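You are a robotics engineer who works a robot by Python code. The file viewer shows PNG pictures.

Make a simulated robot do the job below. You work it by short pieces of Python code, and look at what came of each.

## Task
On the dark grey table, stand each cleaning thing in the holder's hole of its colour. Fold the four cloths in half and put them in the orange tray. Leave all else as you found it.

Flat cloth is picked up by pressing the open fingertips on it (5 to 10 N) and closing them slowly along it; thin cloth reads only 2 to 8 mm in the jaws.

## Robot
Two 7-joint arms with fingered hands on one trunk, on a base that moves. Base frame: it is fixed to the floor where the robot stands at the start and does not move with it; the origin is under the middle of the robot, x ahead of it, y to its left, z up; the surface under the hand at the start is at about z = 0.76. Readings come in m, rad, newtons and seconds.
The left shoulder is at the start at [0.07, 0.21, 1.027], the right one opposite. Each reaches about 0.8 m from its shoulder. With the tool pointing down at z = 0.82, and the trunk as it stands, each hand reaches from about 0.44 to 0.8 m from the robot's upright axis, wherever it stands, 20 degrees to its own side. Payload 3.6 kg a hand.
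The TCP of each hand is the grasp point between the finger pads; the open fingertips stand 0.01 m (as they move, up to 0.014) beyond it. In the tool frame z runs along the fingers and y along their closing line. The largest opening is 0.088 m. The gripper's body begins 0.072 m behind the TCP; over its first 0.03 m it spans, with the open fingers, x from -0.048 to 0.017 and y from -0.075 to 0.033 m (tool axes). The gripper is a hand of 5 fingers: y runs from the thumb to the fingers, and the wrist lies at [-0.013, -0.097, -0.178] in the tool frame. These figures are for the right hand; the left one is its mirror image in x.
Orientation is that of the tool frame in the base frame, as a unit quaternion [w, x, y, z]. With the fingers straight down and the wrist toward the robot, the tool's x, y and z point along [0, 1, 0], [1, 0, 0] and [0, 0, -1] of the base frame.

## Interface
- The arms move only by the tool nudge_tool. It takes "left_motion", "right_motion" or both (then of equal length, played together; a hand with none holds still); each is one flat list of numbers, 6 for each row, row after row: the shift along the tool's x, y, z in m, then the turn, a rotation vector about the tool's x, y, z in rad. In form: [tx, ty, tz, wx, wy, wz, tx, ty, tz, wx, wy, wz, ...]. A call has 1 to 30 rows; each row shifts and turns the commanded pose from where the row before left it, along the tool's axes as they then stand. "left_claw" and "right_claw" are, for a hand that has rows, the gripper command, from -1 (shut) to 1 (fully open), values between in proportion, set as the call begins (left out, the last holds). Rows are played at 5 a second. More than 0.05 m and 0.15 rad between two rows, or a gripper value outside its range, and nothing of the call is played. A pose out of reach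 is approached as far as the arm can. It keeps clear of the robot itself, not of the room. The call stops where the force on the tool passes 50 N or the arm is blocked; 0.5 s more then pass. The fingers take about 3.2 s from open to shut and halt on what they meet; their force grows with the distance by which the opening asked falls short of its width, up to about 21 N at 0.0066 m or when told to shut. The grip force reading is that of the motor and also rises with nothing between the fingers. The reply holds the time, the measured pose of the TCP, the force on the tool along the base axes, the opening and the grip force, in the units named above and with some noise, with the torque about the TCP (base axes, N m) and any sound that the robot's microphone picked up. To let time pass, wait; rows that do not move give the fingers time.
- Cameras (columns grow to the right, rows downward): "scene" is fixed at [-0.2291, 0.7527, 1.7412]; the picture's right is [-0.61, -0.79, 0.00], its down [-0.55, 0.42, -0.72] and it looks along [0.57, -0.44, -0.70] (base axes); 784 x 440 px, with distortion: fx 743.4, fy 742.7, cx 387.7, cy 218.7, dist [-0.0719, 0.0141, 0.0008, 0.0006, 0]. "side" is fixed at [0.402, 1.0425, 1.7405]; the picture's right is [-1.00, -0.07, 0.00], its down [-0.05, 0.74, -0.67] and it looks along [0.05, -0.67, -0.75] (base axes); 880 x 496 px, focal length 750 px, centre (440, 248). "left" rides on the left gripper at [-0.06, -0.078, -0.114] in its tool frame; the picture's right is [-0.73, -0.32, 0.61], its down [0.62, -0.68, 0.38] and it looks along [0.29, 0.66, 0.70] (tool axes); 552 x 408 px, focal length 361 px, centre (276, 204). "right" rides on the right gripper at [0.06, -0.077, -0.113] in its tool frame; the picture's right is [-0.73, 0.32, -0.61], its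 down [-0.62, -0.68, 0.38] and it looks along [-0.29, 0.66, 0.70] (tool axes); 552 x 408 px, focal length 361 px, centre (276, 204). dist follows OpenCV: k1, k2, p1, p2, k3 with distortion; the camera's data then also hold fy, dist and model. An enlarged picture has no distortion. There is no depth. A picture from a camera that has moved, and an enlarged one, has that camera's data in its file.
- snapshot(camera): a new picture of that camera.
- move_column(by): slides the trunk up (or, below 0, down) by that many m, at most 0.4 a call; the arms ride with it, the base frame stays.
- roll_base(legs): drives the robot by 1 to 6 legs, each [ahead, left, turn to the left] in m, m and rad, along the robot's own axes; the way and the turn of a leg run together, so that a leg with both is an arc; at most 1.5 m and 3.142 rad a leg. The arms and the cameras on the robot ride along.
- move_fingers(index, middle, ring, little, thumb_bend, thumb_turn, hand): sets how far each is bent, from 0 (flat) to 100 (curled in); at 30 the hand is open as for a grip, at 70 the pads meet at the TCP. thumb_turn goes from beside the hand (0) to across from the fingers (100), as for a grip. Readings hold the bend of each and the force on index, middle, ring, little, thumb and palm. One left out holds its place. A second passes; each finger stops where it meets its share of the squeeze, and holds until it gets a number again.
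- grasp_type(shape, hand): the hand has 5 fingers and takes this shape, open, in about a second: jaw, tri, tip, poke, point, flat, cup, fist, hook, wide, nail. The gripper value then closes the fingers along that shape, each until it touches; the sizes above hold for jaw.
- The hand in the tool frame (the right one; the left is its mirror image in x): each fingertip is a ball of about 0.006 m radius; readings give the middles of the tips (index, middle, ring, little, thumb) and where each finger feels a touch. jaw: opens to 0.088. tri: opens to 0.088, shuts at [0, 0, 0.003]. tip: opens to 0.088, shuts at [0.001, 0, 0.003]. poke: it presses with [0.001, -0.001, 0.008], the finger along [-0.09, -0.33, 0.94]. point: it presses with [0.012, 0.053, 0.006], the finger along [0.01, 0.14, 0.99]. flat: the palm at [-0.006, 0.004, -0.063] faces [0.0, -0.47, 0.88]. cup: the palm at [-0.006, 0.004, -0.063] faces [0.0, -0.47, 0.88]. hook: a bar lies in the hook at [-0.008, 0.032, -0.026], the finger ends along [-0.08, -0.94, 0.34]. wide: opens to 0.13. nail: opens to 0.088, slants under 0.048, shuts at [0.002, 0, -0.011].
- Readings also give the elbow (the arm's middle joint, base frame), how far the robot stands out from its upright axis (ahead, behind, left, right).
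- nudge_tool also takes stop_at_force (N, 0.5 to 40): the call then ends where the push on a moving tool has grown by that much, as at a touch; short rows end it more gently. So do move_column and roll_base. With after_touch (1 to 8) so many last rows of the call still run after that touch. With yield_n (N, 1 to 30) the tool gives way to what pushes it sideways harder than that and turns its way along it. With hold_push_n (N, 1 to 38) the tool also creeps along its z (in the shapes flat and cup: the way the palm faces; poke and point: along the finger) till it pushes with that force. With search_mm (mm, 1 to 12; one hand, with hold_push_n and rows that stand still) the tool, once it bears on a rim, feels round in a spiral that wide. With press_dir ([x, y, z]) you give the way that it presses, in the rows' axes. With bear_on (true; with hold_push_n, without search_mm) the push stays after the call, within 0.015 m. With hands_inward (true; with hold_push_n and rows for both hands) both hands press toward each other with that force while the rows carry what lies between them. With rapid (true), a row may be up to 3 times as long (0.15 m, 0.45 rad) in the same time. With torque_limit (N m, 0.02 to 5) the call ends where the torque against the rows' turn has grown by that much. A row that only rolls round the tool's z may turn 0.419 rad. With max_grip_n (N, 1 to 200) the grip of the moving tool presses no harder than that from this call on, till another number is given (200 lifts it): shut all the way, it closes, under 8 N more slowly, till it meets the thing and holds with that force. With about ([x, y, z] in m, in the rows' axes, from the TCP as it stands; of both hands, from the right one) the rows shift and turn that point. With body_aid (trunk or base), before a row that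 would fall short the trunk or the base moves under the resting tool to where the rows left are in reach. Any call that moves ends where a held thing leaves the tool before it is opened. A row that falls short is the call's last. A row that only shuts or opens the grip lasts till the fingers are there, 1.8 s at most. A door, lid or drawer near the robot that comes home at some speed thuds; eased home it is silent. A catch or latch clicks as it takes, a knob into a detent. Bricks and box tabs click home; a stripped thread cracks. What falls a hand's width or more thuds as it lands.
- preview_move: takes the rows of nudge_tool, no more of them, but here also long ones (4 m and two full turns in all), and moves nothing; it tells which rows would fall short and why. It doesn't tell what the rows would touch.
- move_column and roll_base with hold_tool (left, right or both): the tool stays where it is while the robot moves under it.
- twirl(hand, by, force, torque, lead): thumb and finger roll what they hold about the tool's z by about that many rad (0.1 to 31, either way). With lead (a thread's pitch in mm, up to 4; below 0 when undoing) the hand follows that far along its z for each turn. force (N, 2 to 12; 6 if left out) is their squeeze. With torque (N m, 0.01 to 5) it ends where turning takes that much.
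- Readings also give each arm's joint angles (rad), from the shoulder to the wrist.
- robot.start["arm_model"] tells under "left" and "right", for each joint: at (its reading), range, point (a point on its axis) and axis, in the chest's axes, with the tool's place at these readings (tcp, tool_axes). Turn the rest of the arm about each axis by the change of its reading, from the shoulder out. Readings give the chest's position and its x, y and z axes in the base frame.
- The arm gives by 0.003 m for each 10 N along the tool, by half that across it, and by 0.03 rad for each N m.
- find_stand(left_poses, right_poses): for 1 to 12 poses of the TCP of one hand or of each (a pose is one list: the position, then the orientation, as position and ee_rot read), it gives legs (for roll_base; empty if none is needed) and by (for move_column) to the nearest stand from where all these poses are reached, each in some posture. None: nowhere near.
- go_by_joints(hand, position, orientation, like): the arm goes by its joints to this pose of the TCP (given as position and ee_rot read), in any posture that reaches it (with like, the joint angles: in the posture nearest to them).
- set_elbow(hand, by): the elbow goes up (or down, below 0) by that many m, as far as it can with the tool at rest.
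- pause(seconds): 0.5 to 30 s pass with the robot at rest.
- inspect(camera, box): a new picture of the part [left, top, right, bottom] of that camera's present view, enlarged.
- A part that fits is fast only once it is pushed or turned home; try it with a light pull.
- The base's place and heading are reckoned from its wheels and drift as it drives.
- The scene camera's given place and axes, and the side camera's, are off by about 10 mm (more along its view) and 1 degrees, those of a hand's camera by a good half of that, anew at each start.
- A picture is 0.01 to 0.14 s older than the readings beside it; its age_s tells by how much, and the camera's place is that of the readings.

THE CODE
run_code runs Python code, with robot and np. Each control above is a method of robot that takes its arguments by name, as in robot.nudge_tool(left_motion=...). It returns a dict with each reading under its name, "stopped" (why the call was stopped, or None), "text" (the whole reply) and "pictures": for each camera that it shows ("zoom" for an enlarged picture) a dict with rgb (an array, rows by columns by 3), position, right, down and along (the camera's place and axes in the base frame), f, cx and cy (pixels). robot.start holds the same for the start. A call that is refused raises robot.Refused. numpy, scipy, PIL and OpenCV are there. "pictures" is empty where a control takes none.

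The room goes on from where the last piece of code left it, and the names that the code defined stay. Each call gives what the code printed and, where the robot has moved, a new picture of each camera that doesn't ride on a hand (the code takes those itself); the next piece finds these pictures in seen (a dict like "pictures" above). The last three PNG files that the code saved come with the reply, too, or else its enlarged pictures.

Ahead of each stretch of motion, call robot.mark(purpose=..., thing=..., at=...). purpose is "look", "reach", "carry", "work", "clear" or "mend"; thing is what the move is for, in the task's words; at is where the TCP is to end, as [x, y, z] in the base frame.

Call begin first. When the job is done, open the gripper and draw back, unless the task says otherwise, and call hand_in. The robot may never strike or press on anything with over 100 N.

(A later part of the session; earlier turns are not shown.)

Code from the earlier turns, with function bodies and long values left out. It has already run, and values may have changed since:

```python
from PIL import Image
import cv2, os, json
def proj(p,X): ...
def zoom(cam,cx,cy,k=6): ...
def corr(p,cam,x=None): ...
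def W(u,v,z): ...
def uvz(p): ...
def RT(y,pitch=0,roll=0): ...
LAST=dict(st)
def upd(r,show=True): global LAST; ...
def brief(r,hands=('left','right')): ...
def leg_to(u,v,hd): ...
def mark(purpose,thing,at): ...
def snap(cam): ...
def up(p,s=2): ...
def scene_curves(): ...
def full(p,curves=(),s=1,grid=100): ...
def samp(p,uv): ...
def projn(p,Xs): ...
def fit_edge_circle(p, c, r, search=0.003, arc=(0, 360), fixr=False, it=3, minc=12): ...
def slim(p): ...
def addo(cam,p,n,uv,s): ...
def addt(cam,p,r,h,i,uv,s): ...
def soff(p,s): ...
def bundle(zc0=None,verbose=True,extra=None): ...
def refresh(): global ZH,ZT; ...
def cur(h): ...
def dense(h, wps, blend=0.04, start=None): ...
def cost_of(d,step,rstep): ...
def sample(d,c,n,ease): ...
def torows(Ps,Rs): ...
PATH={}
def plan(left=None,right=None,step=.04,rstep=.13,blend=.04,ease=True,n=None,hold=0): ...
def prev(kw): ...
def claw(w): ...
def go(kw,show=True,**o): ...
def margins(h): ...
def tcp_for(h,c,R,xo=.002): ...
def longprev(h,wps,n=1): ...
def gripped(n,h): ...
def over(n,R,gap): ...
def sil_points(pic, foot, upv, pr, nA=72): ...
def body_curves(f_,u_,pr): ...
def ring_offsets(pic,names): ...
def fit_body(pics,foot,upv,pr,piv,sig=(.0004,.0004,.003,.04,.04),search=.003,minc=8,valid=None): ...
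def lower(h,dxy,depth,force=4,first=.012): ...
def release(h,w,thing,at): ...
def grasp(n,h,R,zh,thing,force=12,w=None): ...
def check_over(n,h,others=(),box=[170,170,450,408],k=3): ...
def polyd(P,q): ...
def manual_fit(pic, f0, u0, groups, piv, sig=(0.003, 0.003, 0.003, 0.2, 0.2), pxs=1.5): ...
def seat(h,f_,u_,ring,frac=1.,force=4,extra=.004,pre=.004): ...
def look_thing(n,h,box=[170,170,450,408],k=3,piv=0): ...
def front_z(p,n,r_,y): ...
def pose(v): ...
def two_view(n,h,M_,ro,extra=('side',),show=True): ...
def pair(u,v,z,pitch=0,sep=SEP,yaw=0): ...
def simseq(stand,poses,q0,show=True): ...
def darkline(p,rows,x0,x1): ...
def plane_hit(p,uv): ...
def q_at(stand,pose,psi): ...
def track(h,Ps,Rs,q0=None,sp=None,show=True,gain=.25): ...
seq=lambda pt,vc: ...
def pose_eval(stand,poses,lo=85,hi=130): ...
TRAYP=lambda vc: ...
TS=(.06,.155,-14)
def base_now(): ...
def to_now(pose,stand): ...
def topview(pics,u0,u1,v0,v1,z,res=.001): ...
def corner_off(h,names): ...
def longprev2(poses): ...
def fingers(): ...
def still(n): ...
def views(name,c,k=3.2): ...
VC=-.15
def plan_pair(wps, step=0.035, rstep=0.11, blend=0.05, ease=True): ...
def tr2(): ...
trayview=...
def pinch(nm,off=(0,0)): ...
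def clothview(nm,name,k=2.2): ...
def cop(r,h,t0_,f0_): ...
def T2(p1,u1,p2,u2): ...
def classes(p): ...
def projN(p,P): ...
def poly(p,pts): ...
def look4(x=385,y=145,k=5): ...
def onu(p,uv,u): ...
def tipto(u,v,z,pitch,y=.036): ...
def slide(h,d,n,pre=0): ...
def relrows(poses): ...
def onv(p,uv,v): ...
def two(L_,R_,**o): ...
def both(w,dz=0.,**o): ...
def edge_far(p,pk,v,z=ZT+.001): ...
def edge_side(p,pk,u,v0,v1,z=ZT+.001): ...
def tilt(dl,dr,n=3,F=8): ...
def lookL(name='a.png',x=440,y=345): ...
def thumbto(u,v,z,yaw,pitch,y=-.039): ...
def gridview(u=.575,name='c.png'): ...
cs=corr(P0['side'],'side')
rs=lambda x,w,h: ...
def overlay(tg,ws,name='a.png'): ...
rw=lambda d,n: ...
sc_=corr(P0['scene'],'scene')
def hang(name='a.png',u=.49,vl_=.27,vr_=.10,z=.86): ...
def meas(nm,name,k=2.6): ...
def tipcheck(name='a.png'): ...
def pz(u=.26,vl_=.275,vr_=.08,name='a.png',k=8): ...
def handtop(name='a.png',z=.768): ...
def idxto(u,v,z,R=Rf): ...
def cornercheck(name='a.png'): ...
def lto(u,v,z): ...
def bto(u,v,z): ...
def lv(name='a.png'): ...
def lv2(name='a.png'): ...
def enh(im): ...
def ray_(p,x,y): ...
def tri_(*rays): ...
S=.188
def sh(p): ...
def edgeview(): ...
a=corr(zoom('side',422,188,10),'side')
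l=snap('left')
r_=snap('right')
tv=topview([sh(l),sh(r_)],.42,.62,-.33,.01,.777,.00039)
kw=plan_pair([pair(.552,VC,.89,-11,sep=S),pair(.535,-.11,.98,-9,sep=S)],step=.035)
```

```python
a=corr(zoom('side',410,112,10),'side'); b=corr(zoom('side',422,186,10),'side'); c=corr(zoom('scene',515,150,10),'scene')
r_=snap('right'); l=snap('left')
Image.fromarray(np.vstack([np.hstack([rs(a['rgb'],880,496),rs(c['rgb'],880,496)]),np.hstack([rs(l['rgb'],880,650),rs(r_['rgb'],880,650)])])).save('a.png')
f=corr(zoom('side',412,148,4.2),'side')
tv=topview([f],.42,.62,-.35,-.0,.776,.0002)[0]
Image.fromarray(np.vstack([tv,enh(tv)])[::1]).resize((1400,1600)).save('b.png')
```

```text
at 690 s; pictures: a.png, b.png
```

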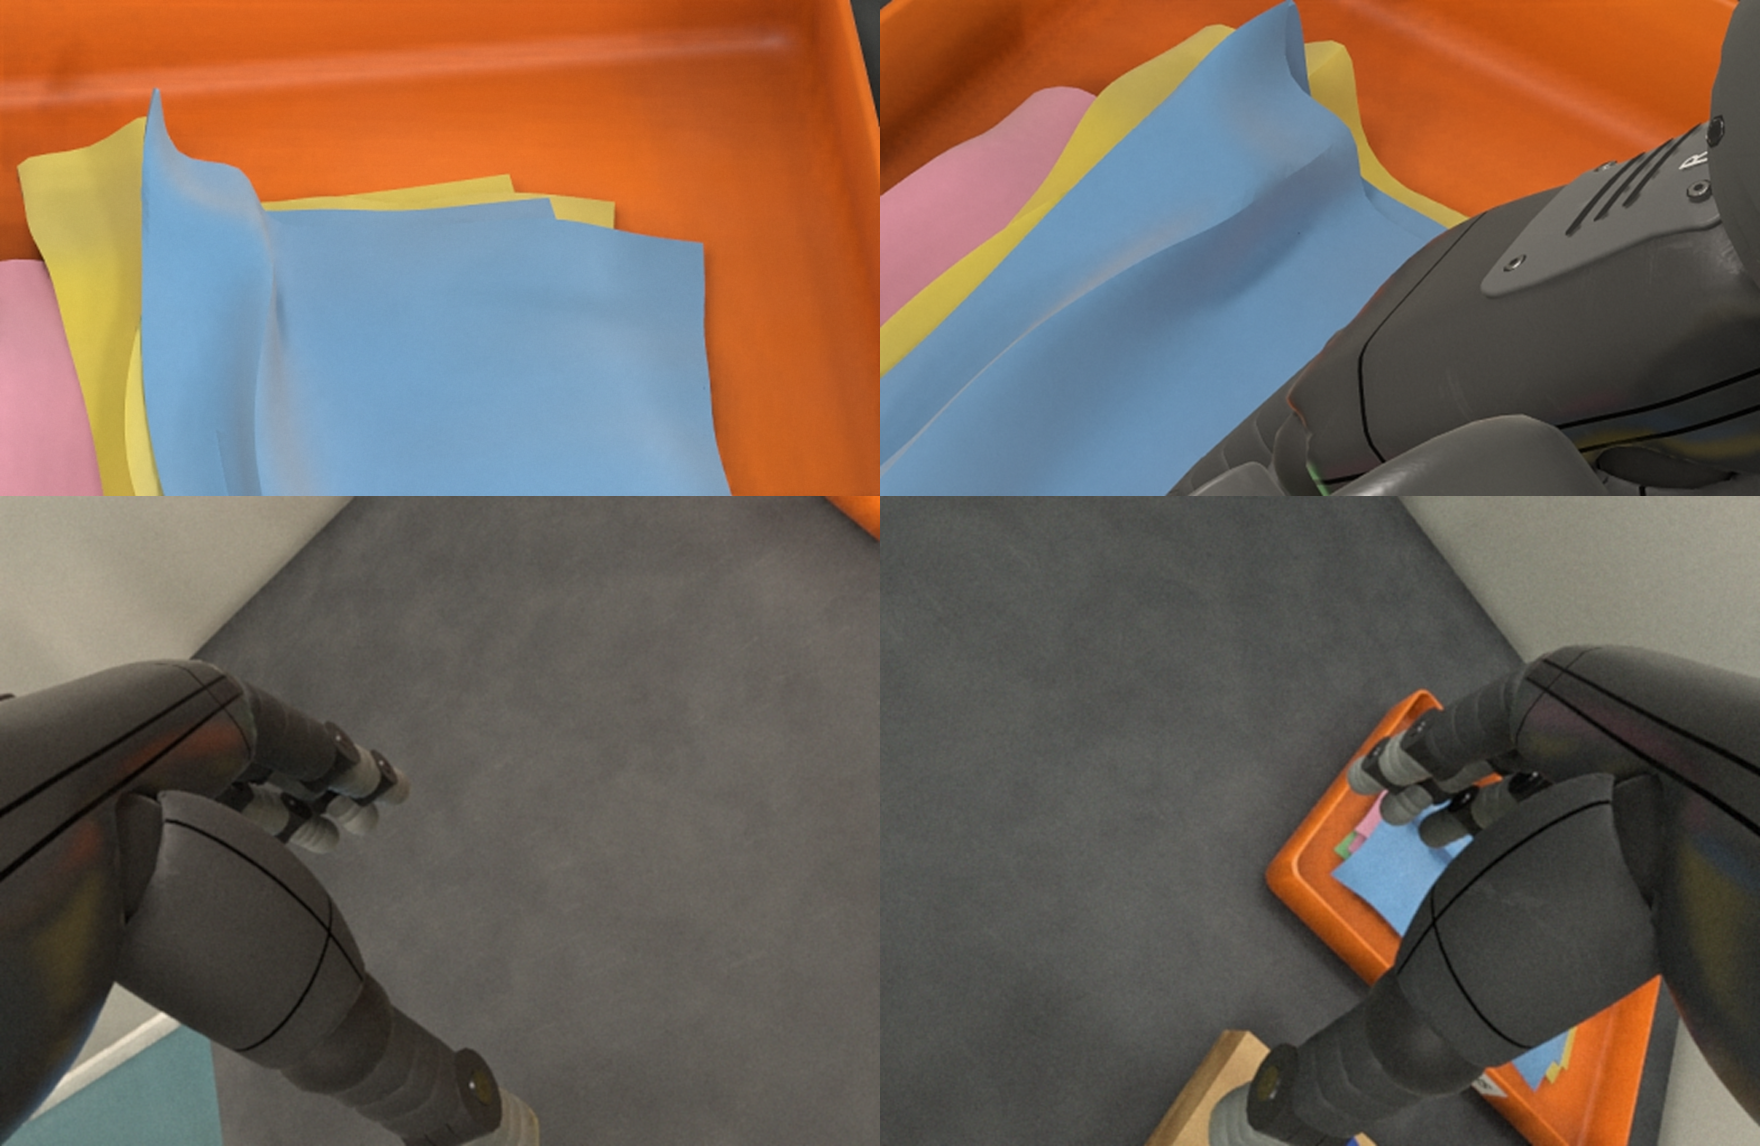

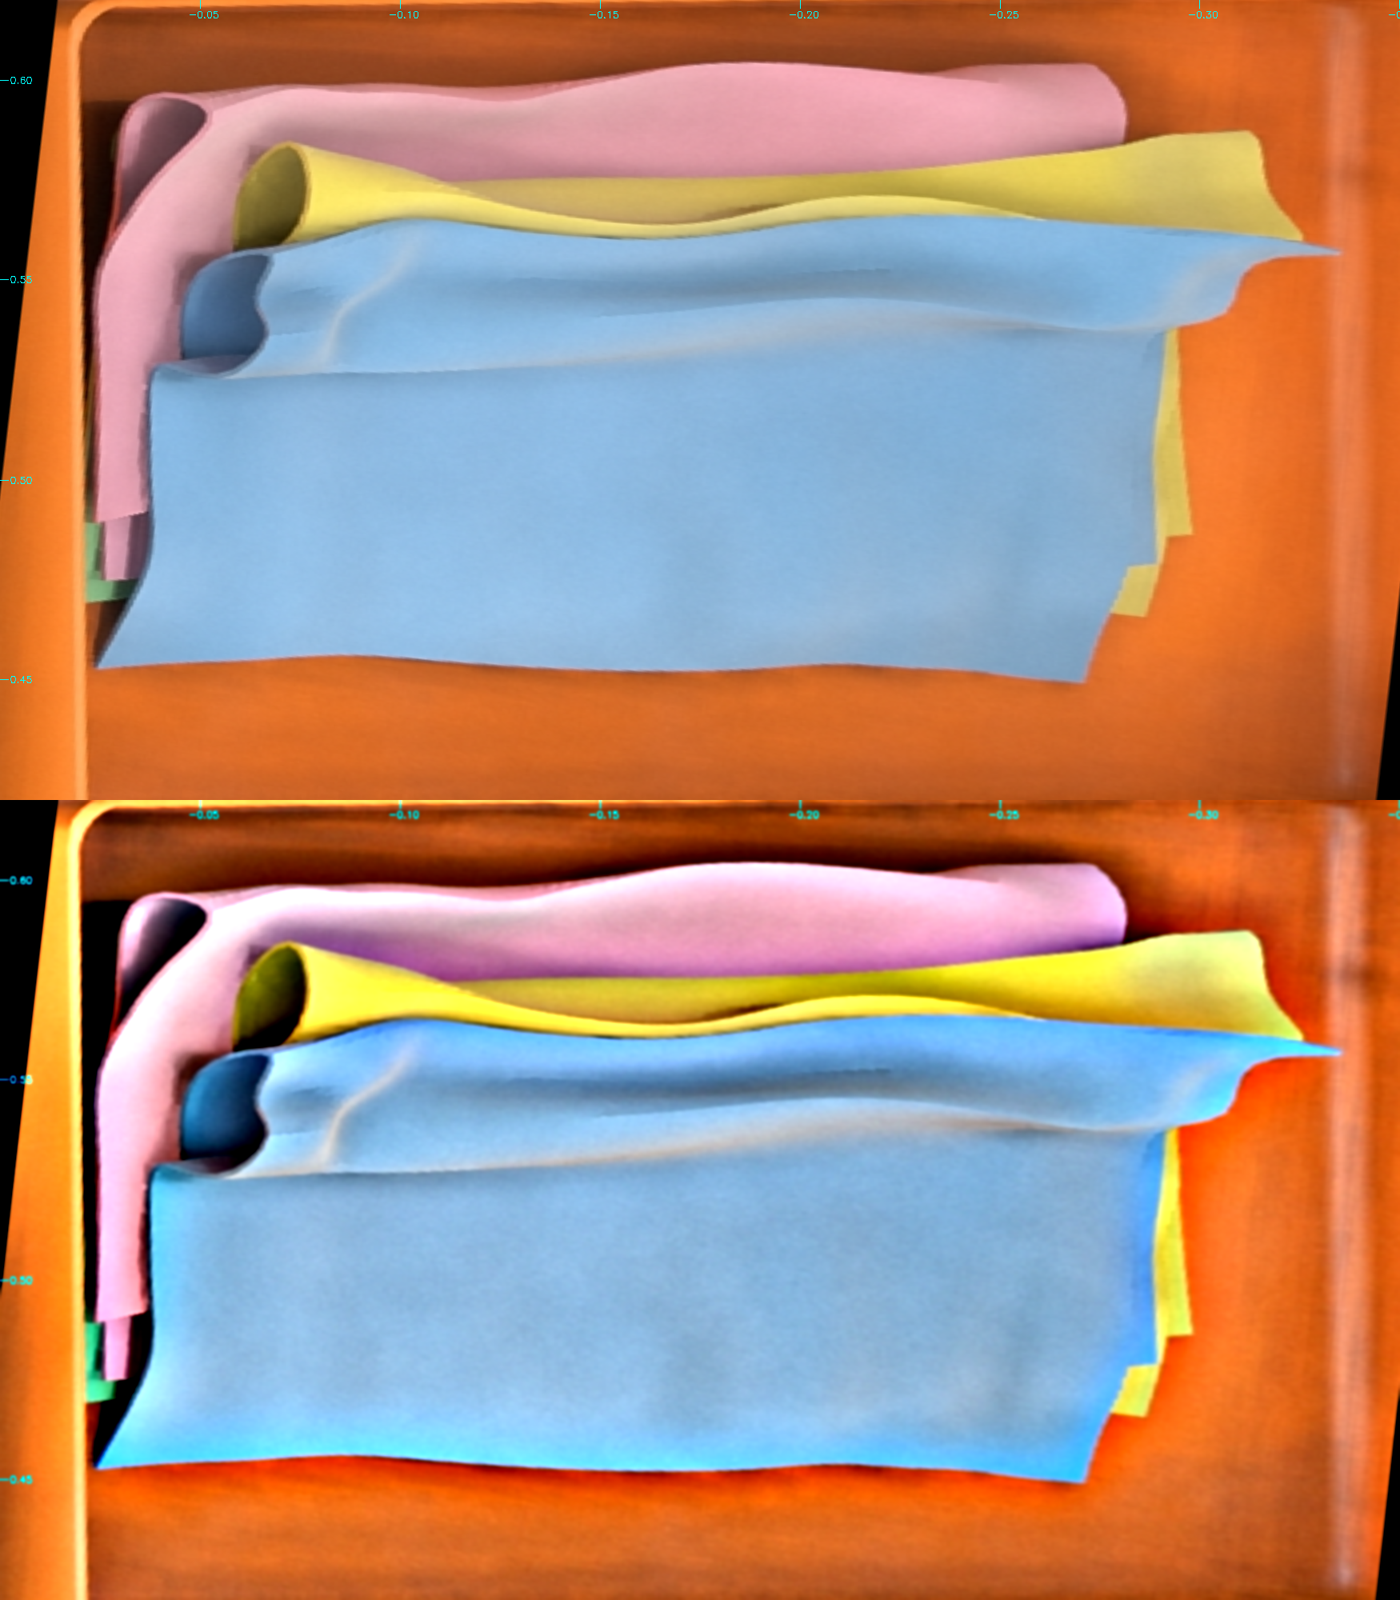

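```python
tv=topview([corr(zoom('side',400,148,4.2),'side'),corr(zoom('scene',478,165,6),'scene')],.49,.62,-.33,-.02,.80,.00035)
Image.fromarray(np.vstack([enh(t) for t in tv])).resize((1772,1486),Image.BICUBIC).save('a.png')
```

```text
at 693 s; pictures: a.png
```

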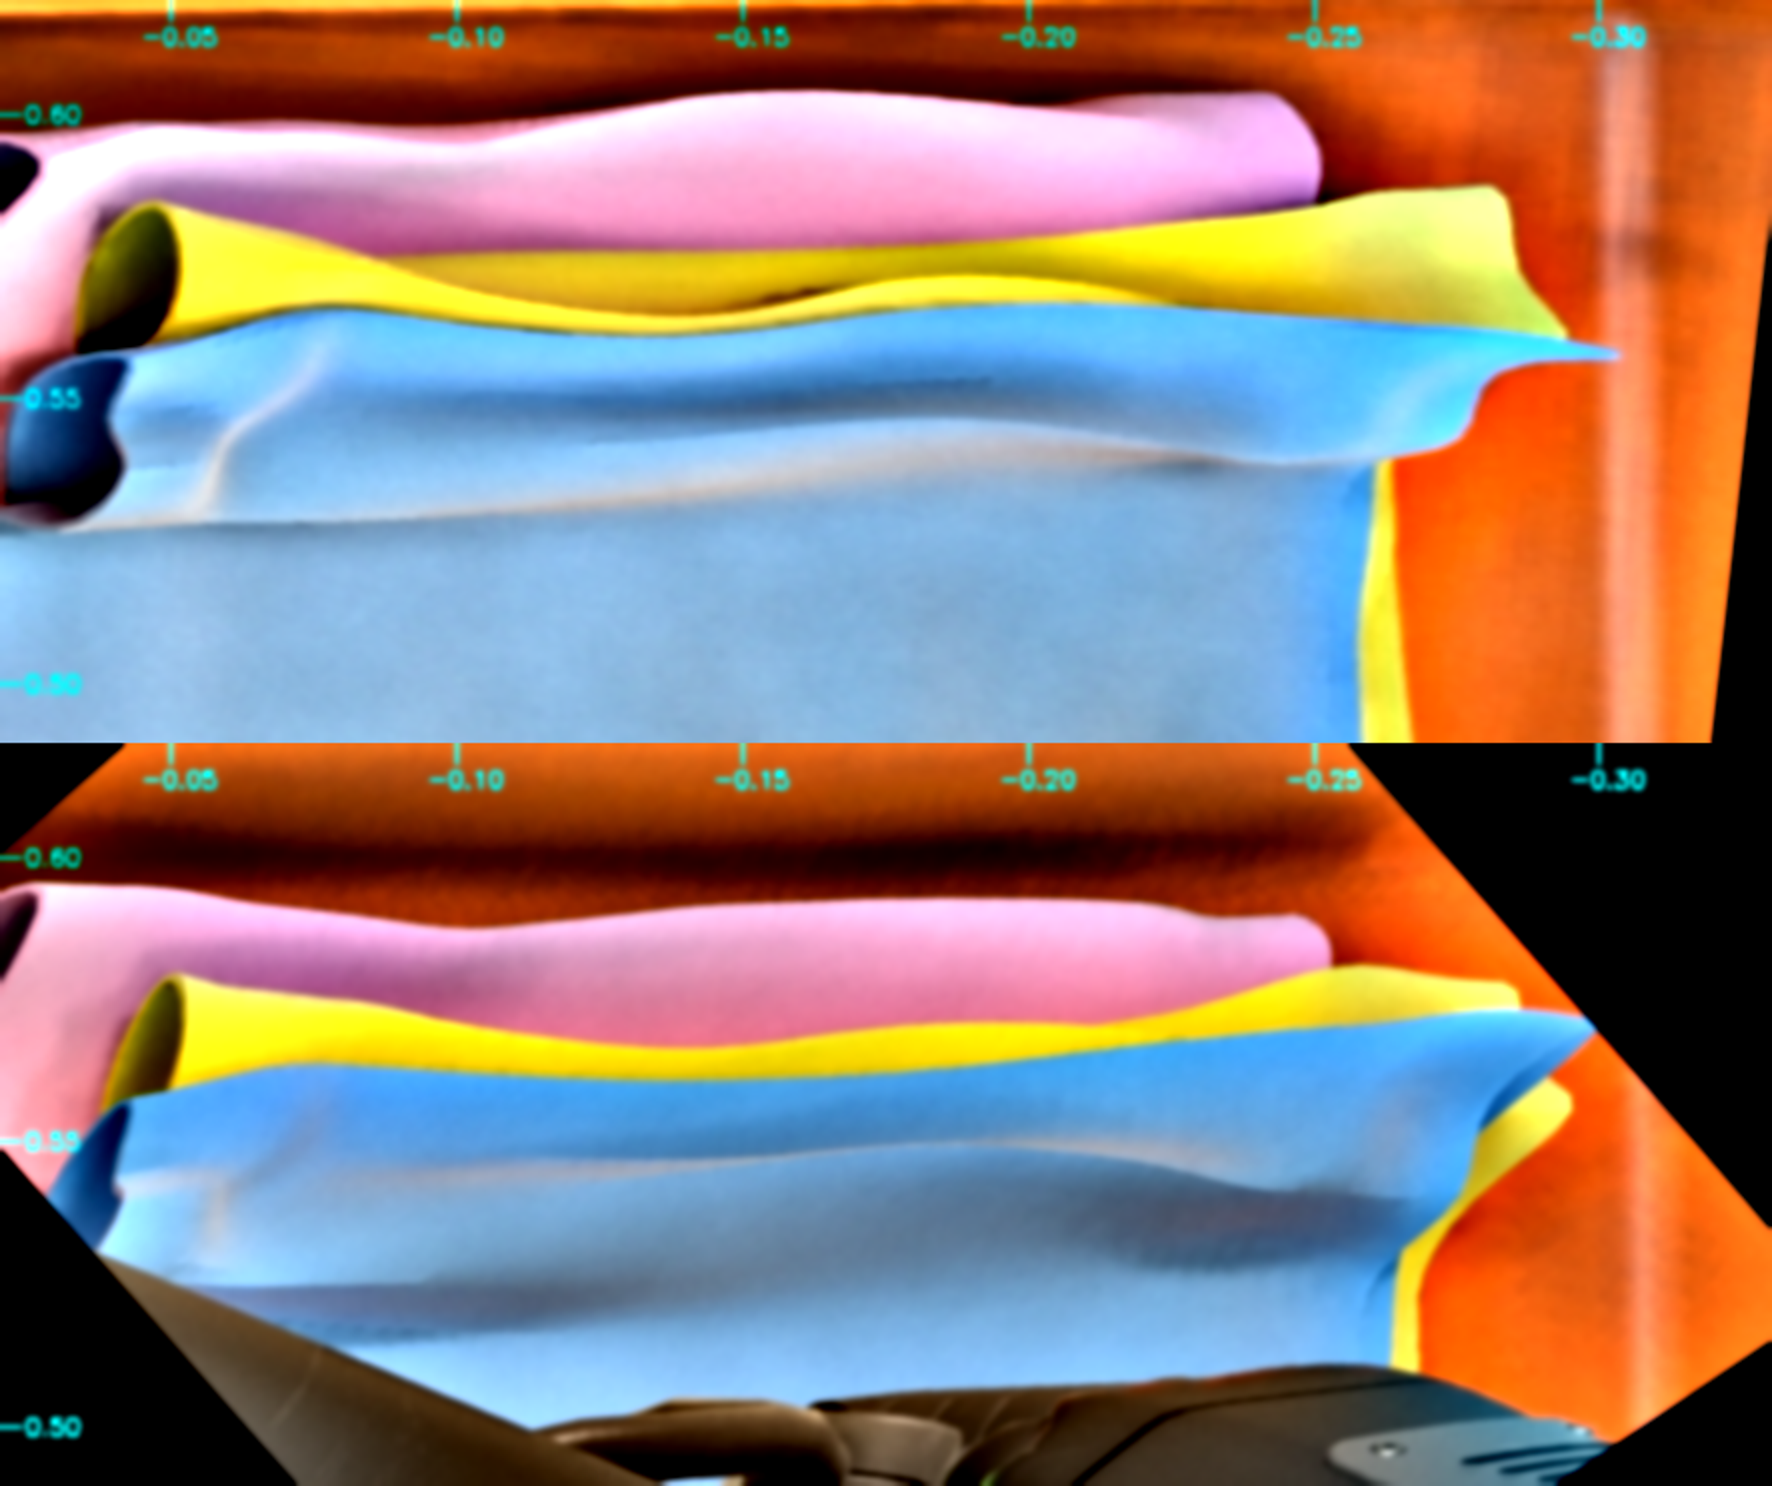

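```python
mark('mend','blue cloth',W(.455,-.15,.787))
for h in('left','right'): upd(robot.grasp_type(shape='point',hand=h),False)
r=upd(robot.roll_base(legs=[leg_to(*TS)]))
for h in('left','right'): print(h,np.round(LAST[h+'_fingertips'],4).tolist())
out=[];Z={}
for h in('left','right'):
    p,R=cur(h); th=p+R@np.array(LAST[h+'_fingertips'][0]); print(h,'index odom',uvz(th).round(4))
    row=[]
    for cam,c_ in(('side',cs),('scene',sc_)):
        uv=proj(c_,th); z=corr(zoom(cam,uv[0],uv[1],8),cam); Z[h,cam]=z; im=z['rgb'].copy(); q=projn(z,th[None,None])[0,0]
        cv2.drawMarker(im,(int(q[0]),int(q[1])),(255,0,0),0,20,1); row.append(rs(im,880,496))
    out.append(np.hstack(row))
Image.fromarray(np.vstack(out)).save('a.png')
```

```text
t 700.0 stopped: None
  left uvz [ 0.5407 -0.0109  0.9802] yaw 0.3 tilt 9.2 F [0.4, 0.2, -0.3] w 0.0 g 0.1 q [1.91, 0.09, -2.01, 1.66, 1.39, -1.25, 1.85] elb [0.468 0.275 1.28 ]
  right uvz [ 0.5412 -0.1992  0.98  ] yaw 0.1 tilt 9.1 F [-0.1, 0.0, 0.9] w 0.0 g 0.1 q [1.92, 0.94, -2.08, 1.81, -1.74, 0.91, -2.44] elb [ 0.216 -0.337  1.245]
left [[-0.0106, 0.05, 0.0018], [0.0075, -0.0057, -0.0479], [0.0213, -0.0074, -0.0527], [0.0312, -0.0074, -0.0556], [-0.015, 0.0257, -0.0224]]
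right [[0.0118, 0.0525, -0.0006], [-0.0081, -0.0058, -0.0483], [-0.0212, -0.008, -0.0539], [-0.0308, -0.0078, -0.0558], [0.0145, 0.026, -0.0234]]
left index odom [ 0.5898 -0.0212  0.9704]
right index odom [ 0.5932 -0.1873  0.9723]
at 700 s; pictures: scene, side, a.png
```

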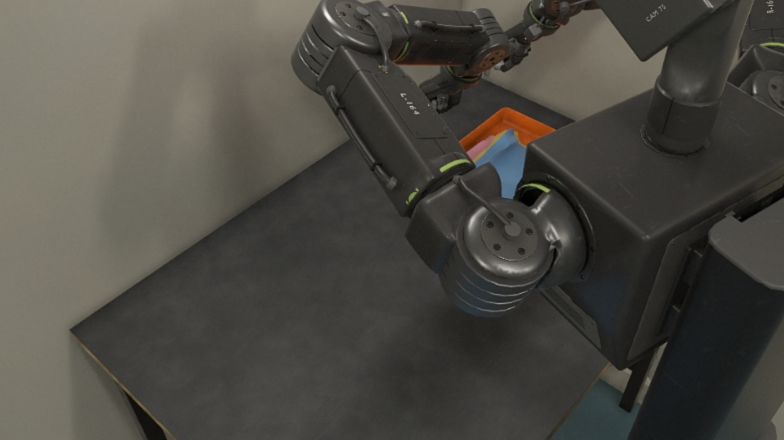

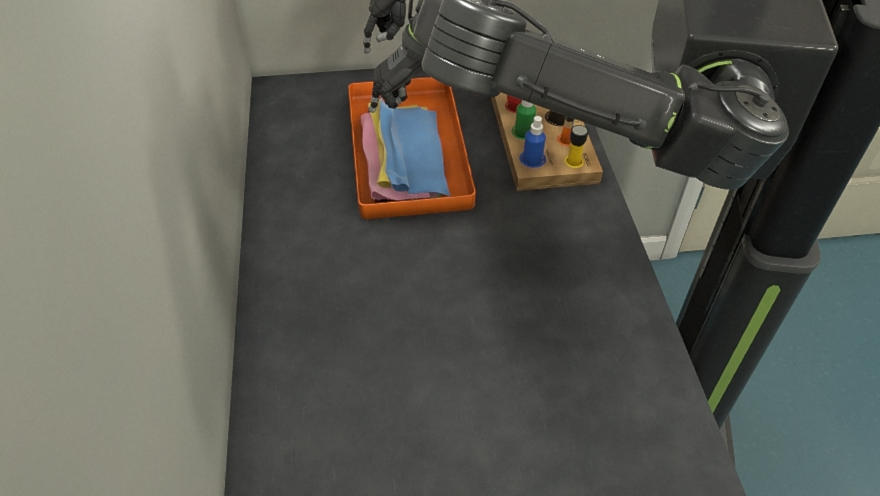

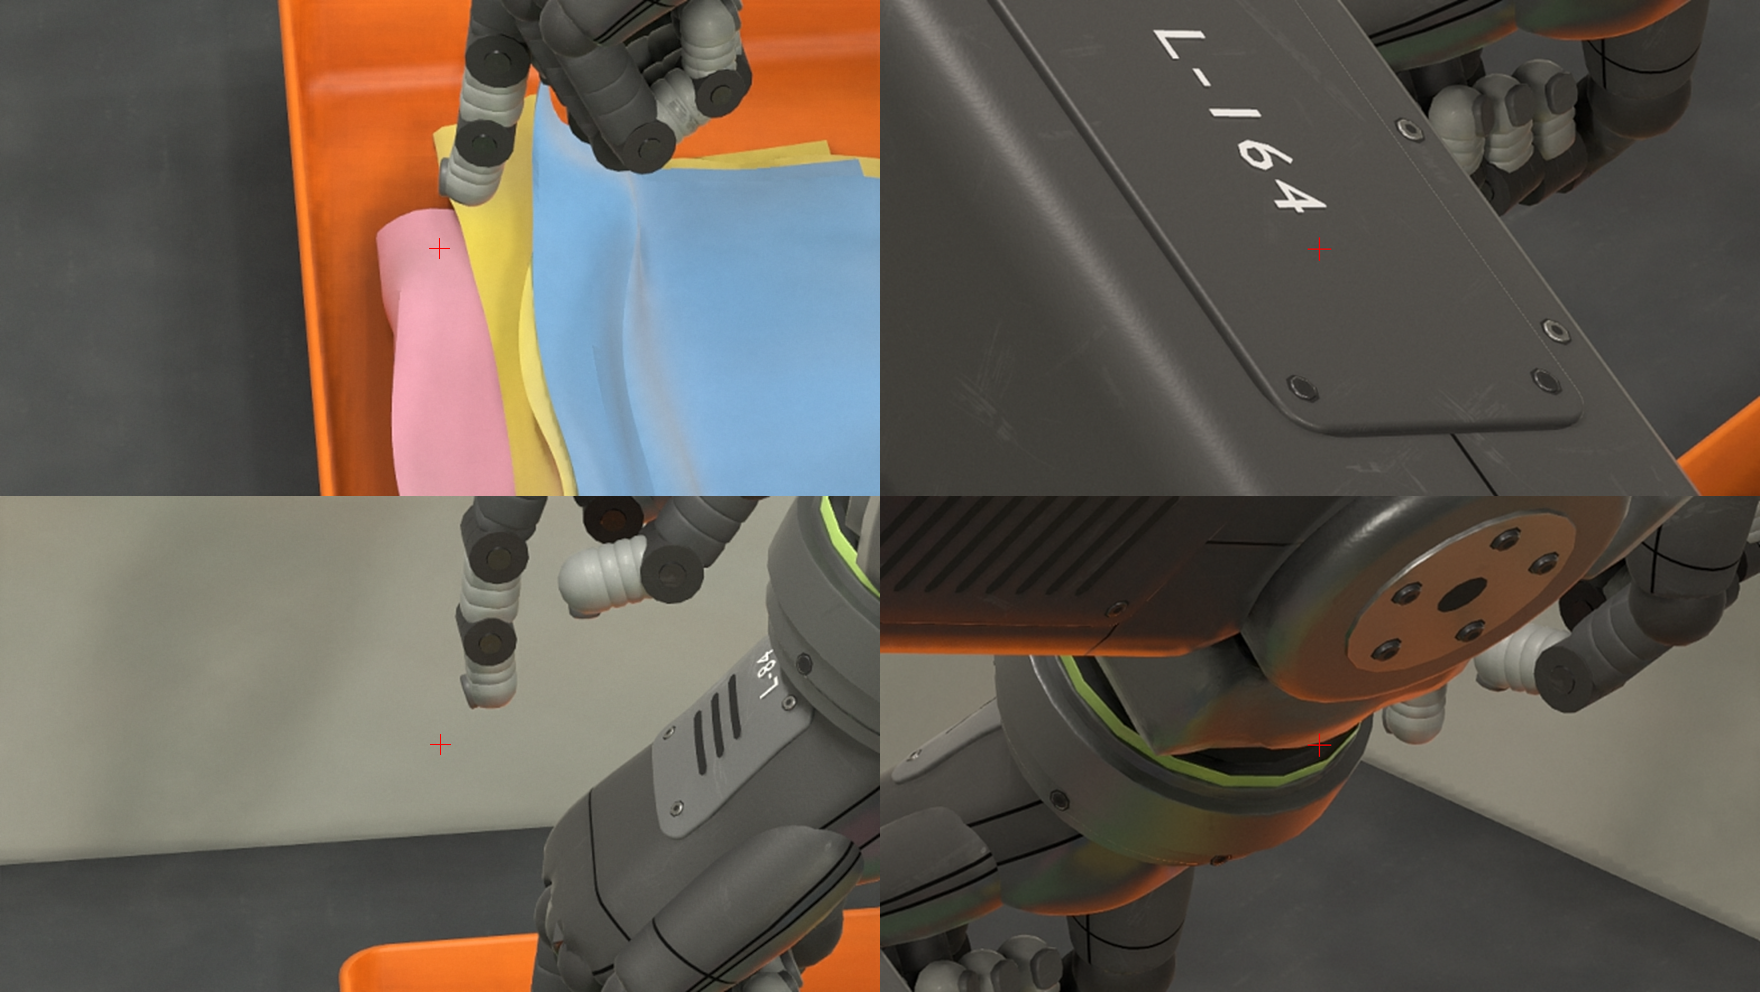

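```python
k=784/880
x,e=tri_(ray_(Z['right','side'],492,684-496),ray_(Z['right','scene'],(1418-880)*k,(717-496)*k)); p,R=cur('right'); th=p+R@np.array(LAST['right_fingertips'][0])
offR=uvz(x-th); print('right',offR.round(4),e)
p,R=cur('left'); th=p+R@np.array(LAST['left_fingertips'][0]); o,dd=ray_(Z['left','side'],473,178); x=o+dd*(th[2]+offR[2]-o[2])/dd[2]; offL=uvz(x-th); print('left',offL.round(4))
OFF={'left':offL*[1,1,0],'right':offR*[1,1,0]}; IT={'left':np.array([-.011,.051,.001]),'right':np.array([.012,.0525,0.])}
def fto(h,u,v,z,pitch=-8):
    R=RT(0,pitch); return (W(*(np.array([u,v,z])-OFF[h]))-R@IT[h],R)
VL,VR=-.078,-.243
kw=plan(left=[fto('left',.535,-.06,.88),fto('left',.507,VL,.82),fto('left',.507,VL,.795)],right=[fto('right',.54,-.225,.88),fto('right',.515,VR,.82),fto('right',.515,VR,.795)],step=.03,blend=.03)
prev(kw); tr2()
for h in('left','right'): print(h,uvz(PATH[h][0][-1]).round(3))
```

```text
right [-0.0125 -0.0164  0.0039] [0.00028618318966900275, 0.0002861831896691383]
left [-0.0081 -0.017   0.0039]
preview 9 rows: ['every row is in reach']
left q [ 1.48 -0.15 -2.13  1.5   1.01 -1.25  2.15] err 0.0000 margin 0.16 elbow min [0.45 0.2  1.15] max [0.47 0.27 1.28]
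right q [ 1.34  1.09 -1.92  1.79 -2.25  0.66 -2.31] err 0.0000 margin 0.49 elbow min [ 0.17 -0.36  1.14] max [ 0.22 -0.34  1.24]
left [ 0.465 -0.05   0.803]
right [ 0.476 -0.239  0.802]
at 700 s; pictures: scene, side
```

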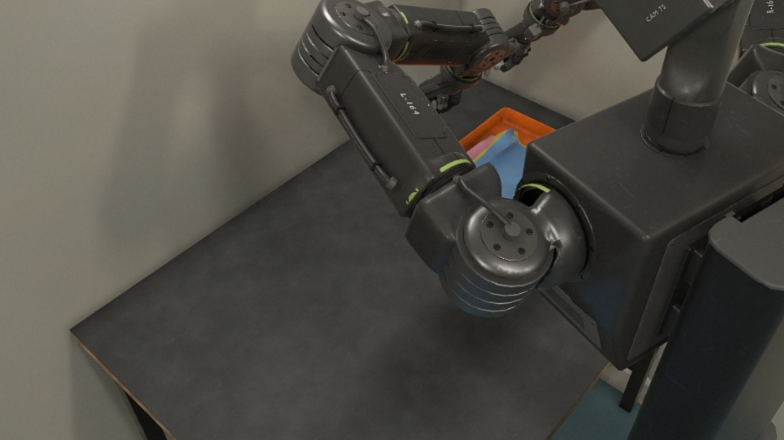

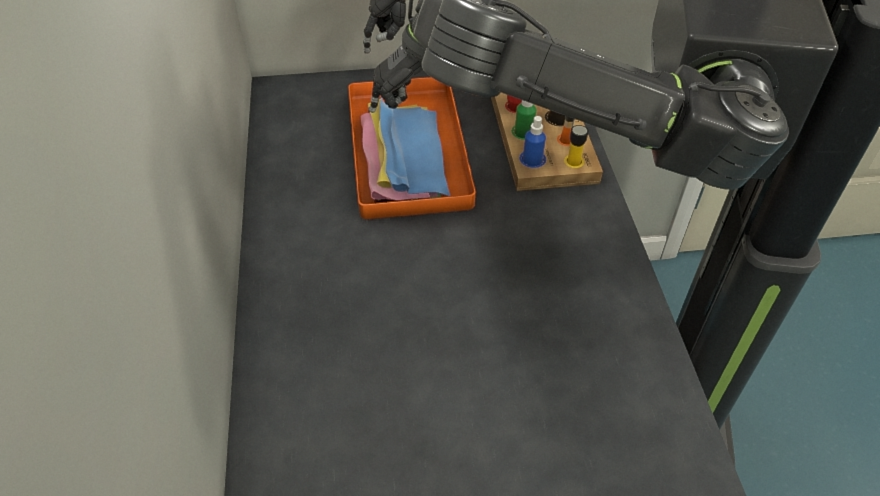

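```python
mark('mend','blue cloth',(fto('left',.507,VL,.787)[0]+fto('right',.515,VR,.787)[0])/2)
kw=plan(left=[fto('left',.535,-.06,.88),fto('left',.506,VL,.82),fto('left',.507,VL,.787)],right=[fto('right',.54,-.225,.88),fto('right',.514,VR,.82),fto('right',.515,VR,.787)],step=.026,blend=.03)
r=go(kw)
def fv():
    a=corr(zoom('side',420,170,7),'side'); b=corr(zoom('scene',505,160,6),'scene')
    Image.fromarray(np.vstack([np.hstack([rs(a['rgb'],880,496),rs(b['rgb'],880,496)]),np.hstack([rs(snap(h)['rgb'],880,650) for h in('left','right')])])).save('a.png')
    for h in('left','right'):
        p,R=cur(h); print(h,'index',(uvz(p+R@np.array(LAST[h+'_fingertips'][0]))+OFF[h]).round(4))
    return a,b
a,b=fv()
```

```text
t 702.5 stopped: None
  > left joints allow a turn about the tool's z of: [1.396, -0.698]
  > right joints allow a turn about the tool's z of: [2.269, -0.175]
  left uvz [ 0.465  -0.0499  0.7953] yaw -0.2 tilt 7.9 F [0.6, 0.2, -0.2] w 0.0 g 0.0 q [1.31, -0.07, -1.96, 1.49, 0.83, -1.4, 2.04] elb [0.452 0.227 1.1  ]
  right uvz [ 0.4759 -0.2394  0.7937] yaw 0.1 tilt 8.3 F [0.4, 0.5, 1.5] w 0.0 g 0.0 q [1.48, 1.04, -2.14, 1.77, -2.27, 0.57, -2.2] elb [ 0.191 -0.351  1.16 ]
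left index [ 0.5062 -0.0776  0.7866]
right index [ 0.5154 -0.2439  0.7867]
at 703 s; pictures: scene, side, a.png
```

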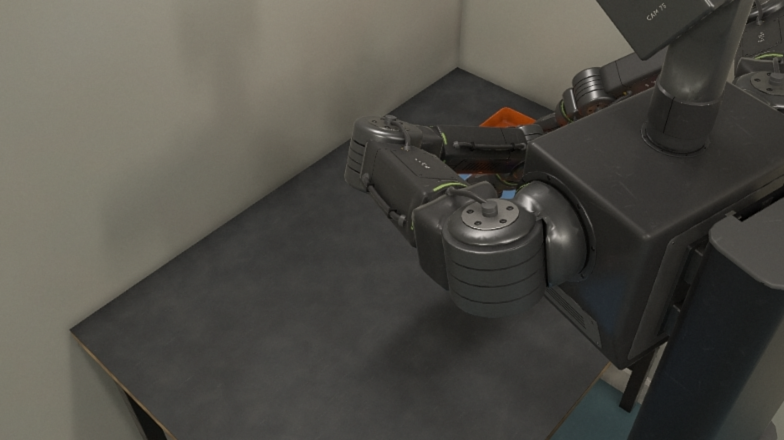

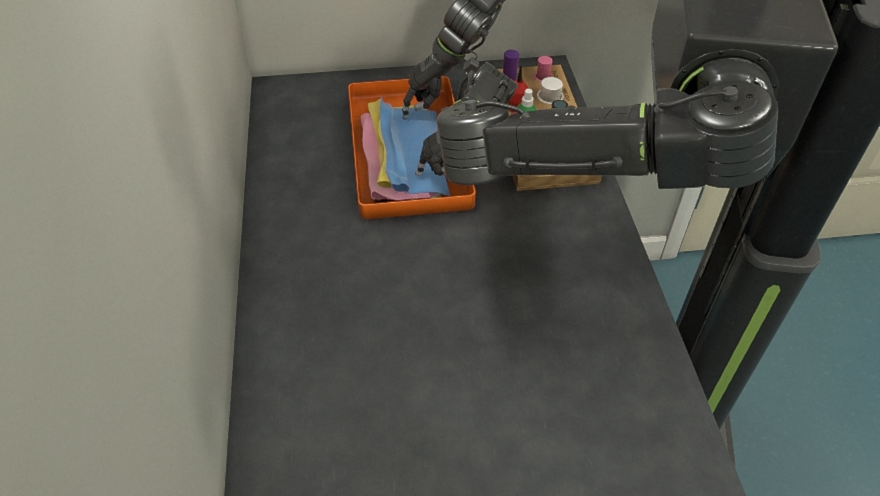

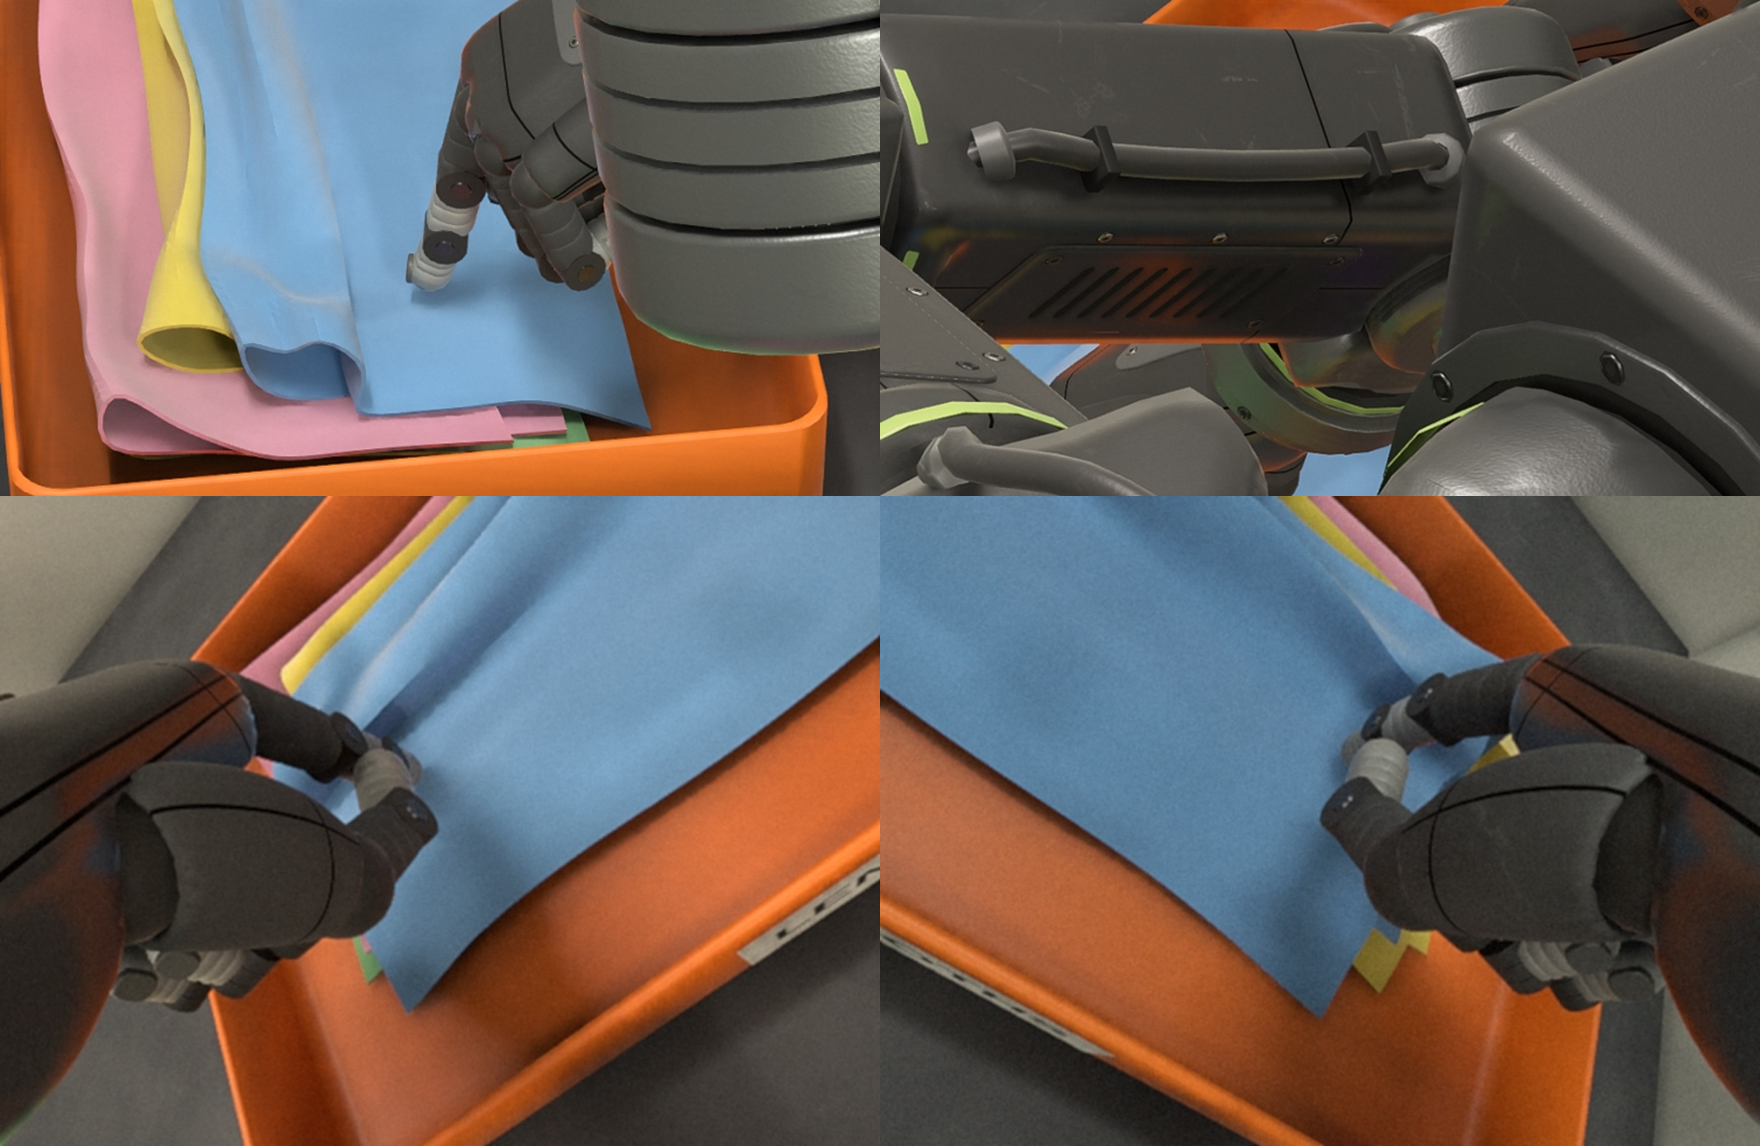

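```python
mark('mend','blue cloth',(fto('left',.538,VL,.785)[0]+fto('right',.55,VR,.785)[0])/2)
kw=plan(left=[fto('left',.517,VL,.7848),fto('left',.538,VL,.7852)],right=[fto('right',.526,VR,.7848),fto('right',.55,VR,.7852)],step=.006,blend=.005)
r=go(kw)
a,b=fv()
```

```text
t 704.6 stopped: None
  > left joints allow a turn about the tool's z of: [1.222, -0.698]
  > right joints allow a turn about the tool's z of: [2.094, -0.175]
  left uvz [ 0.4959 -0.0499  0.7924] yaw 0.4 tilt 8.2 F [-0.2, -0.1, 0.3] w 0.0 g 0.1 q [1.22, -0.03, -1.83, 1.4, 0.75, -1.4, 1.89] elb [0.449 0.241 1.077]
  right uvz [ 0.5107 -0.238   0.7927] yaw 0.1 tilt 7.6 F [-0.3, -0.2, 1.4] w 0.0806 g 0.2 q [1.48, 0.95, -2.13, 1.65, -2.18, 0.54, -2.25] elb [ 0.218 -0.339  1.157]
left index [ 0.5372 -0.0771  0.7835]
right index [ 0.5502 -0.2426  0.7863]
at 705 s; pictures: scene, side, a.png
```

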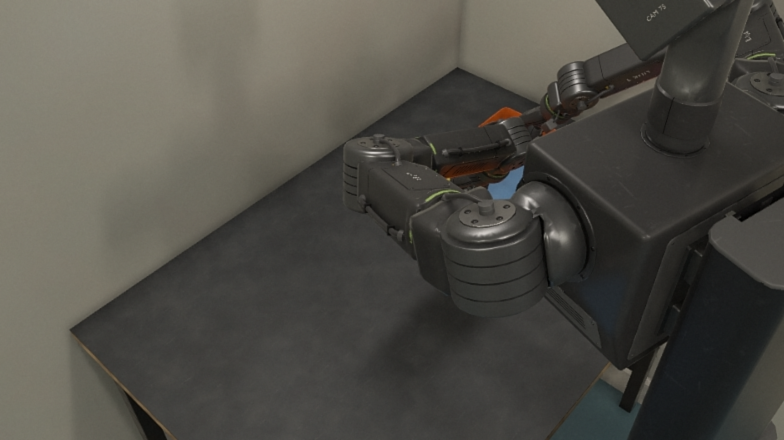

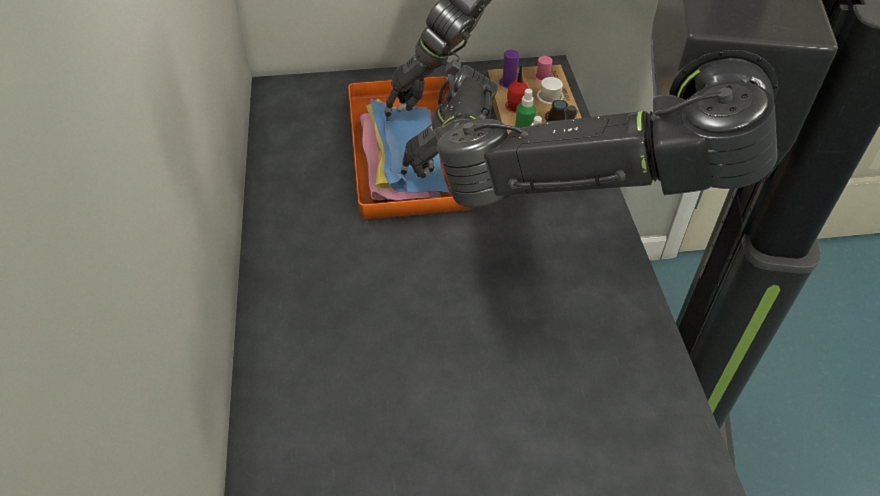

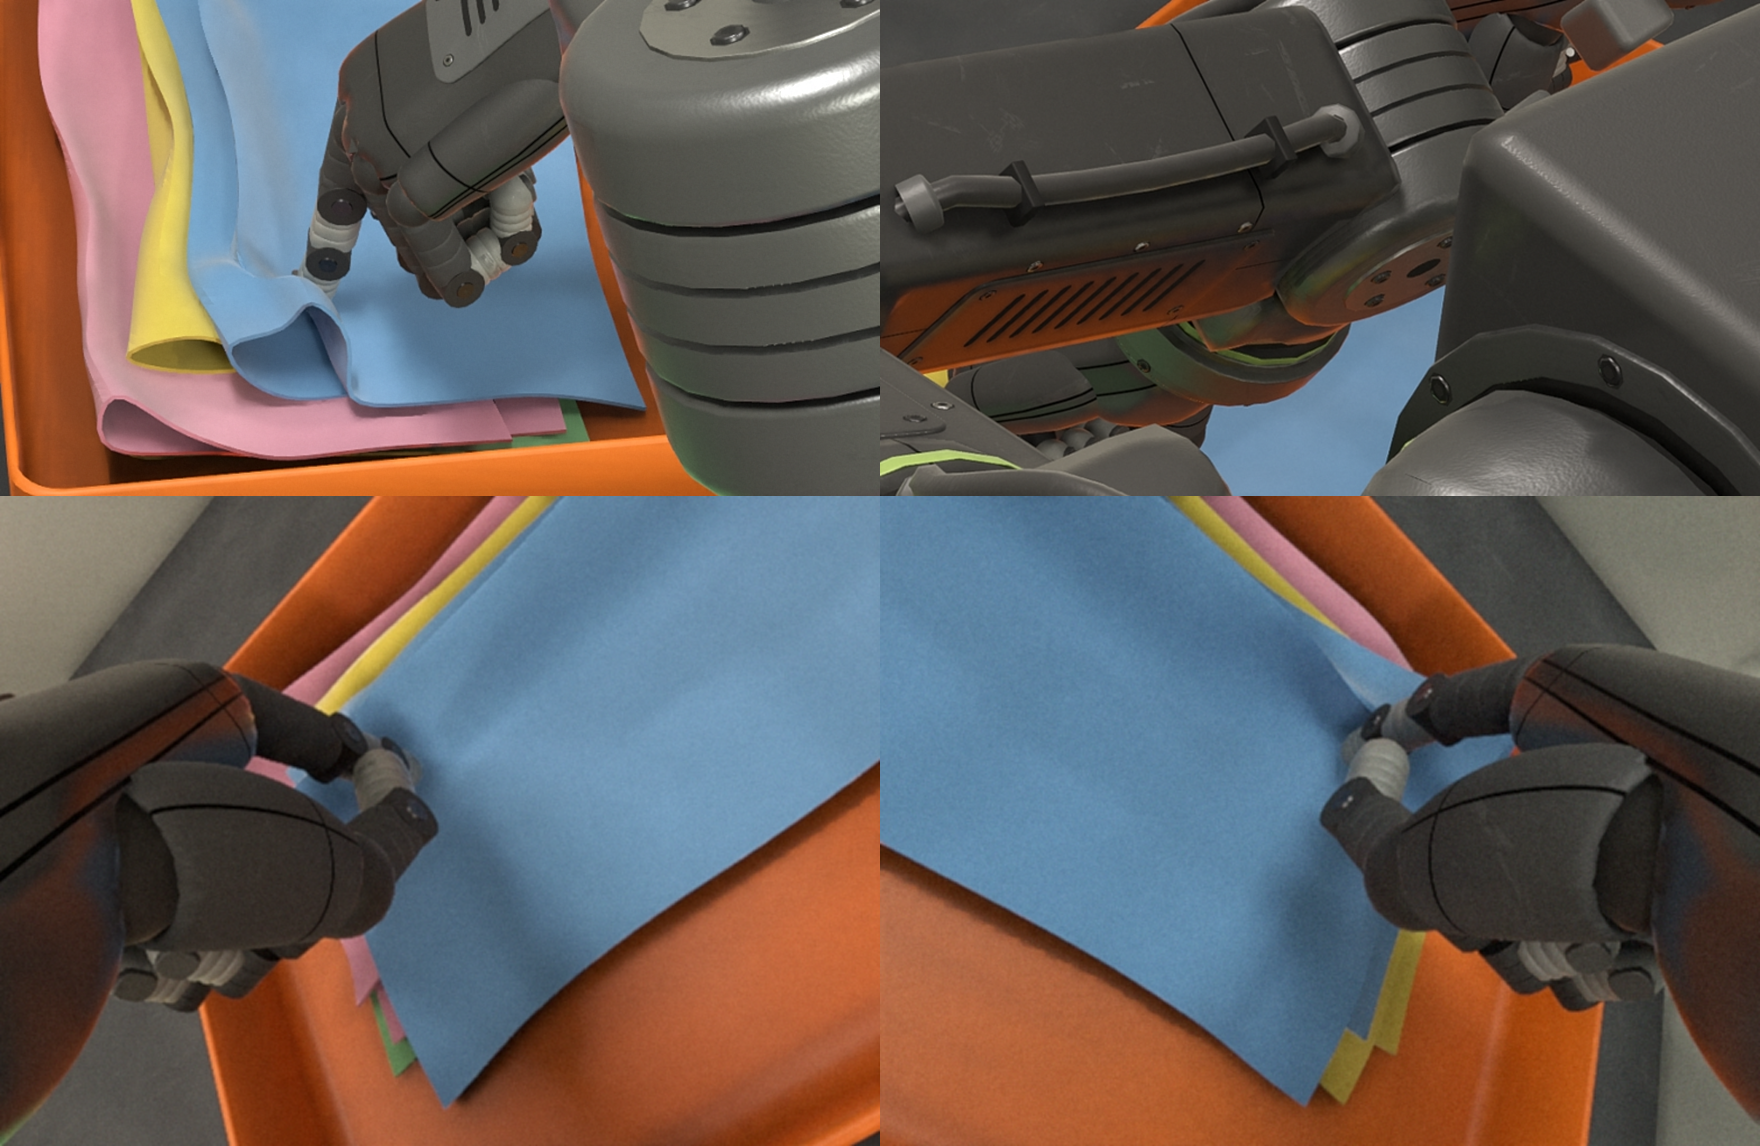

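```python
def cv_(name='b.png'):
    ps=[]
    for h in('left','right'):
        p=dict(zoom(h,276,300,1.6)); p['position']=np.array(p['position'])+W(*OFF[h]); ps.append(p)
    tl=topview([ps[0]],.43,.53,-.10,0,.771,.0002)[0]; tr=topview([ps[1]],.43,.53,-.32,-.22,.771,.0002)[0]
    s=corr(zoom('side',405,115,8),'side'); s2=corr(zoom('side',415,180,8),'side')
    Image.fromarray(np.vstack([np.hstack([tl,tr,rs(s['rgb'],880,tl.shape[0])]),np.hstack([rs(corr(zoom('side',412,148,4),'side')['rgb'],tl.shape[1]+tr.shape[1],560),rs(s2['rgb'],880,560)])])).save(name)
cv_()
```

```text
at 705 s; pictures: b.png
```

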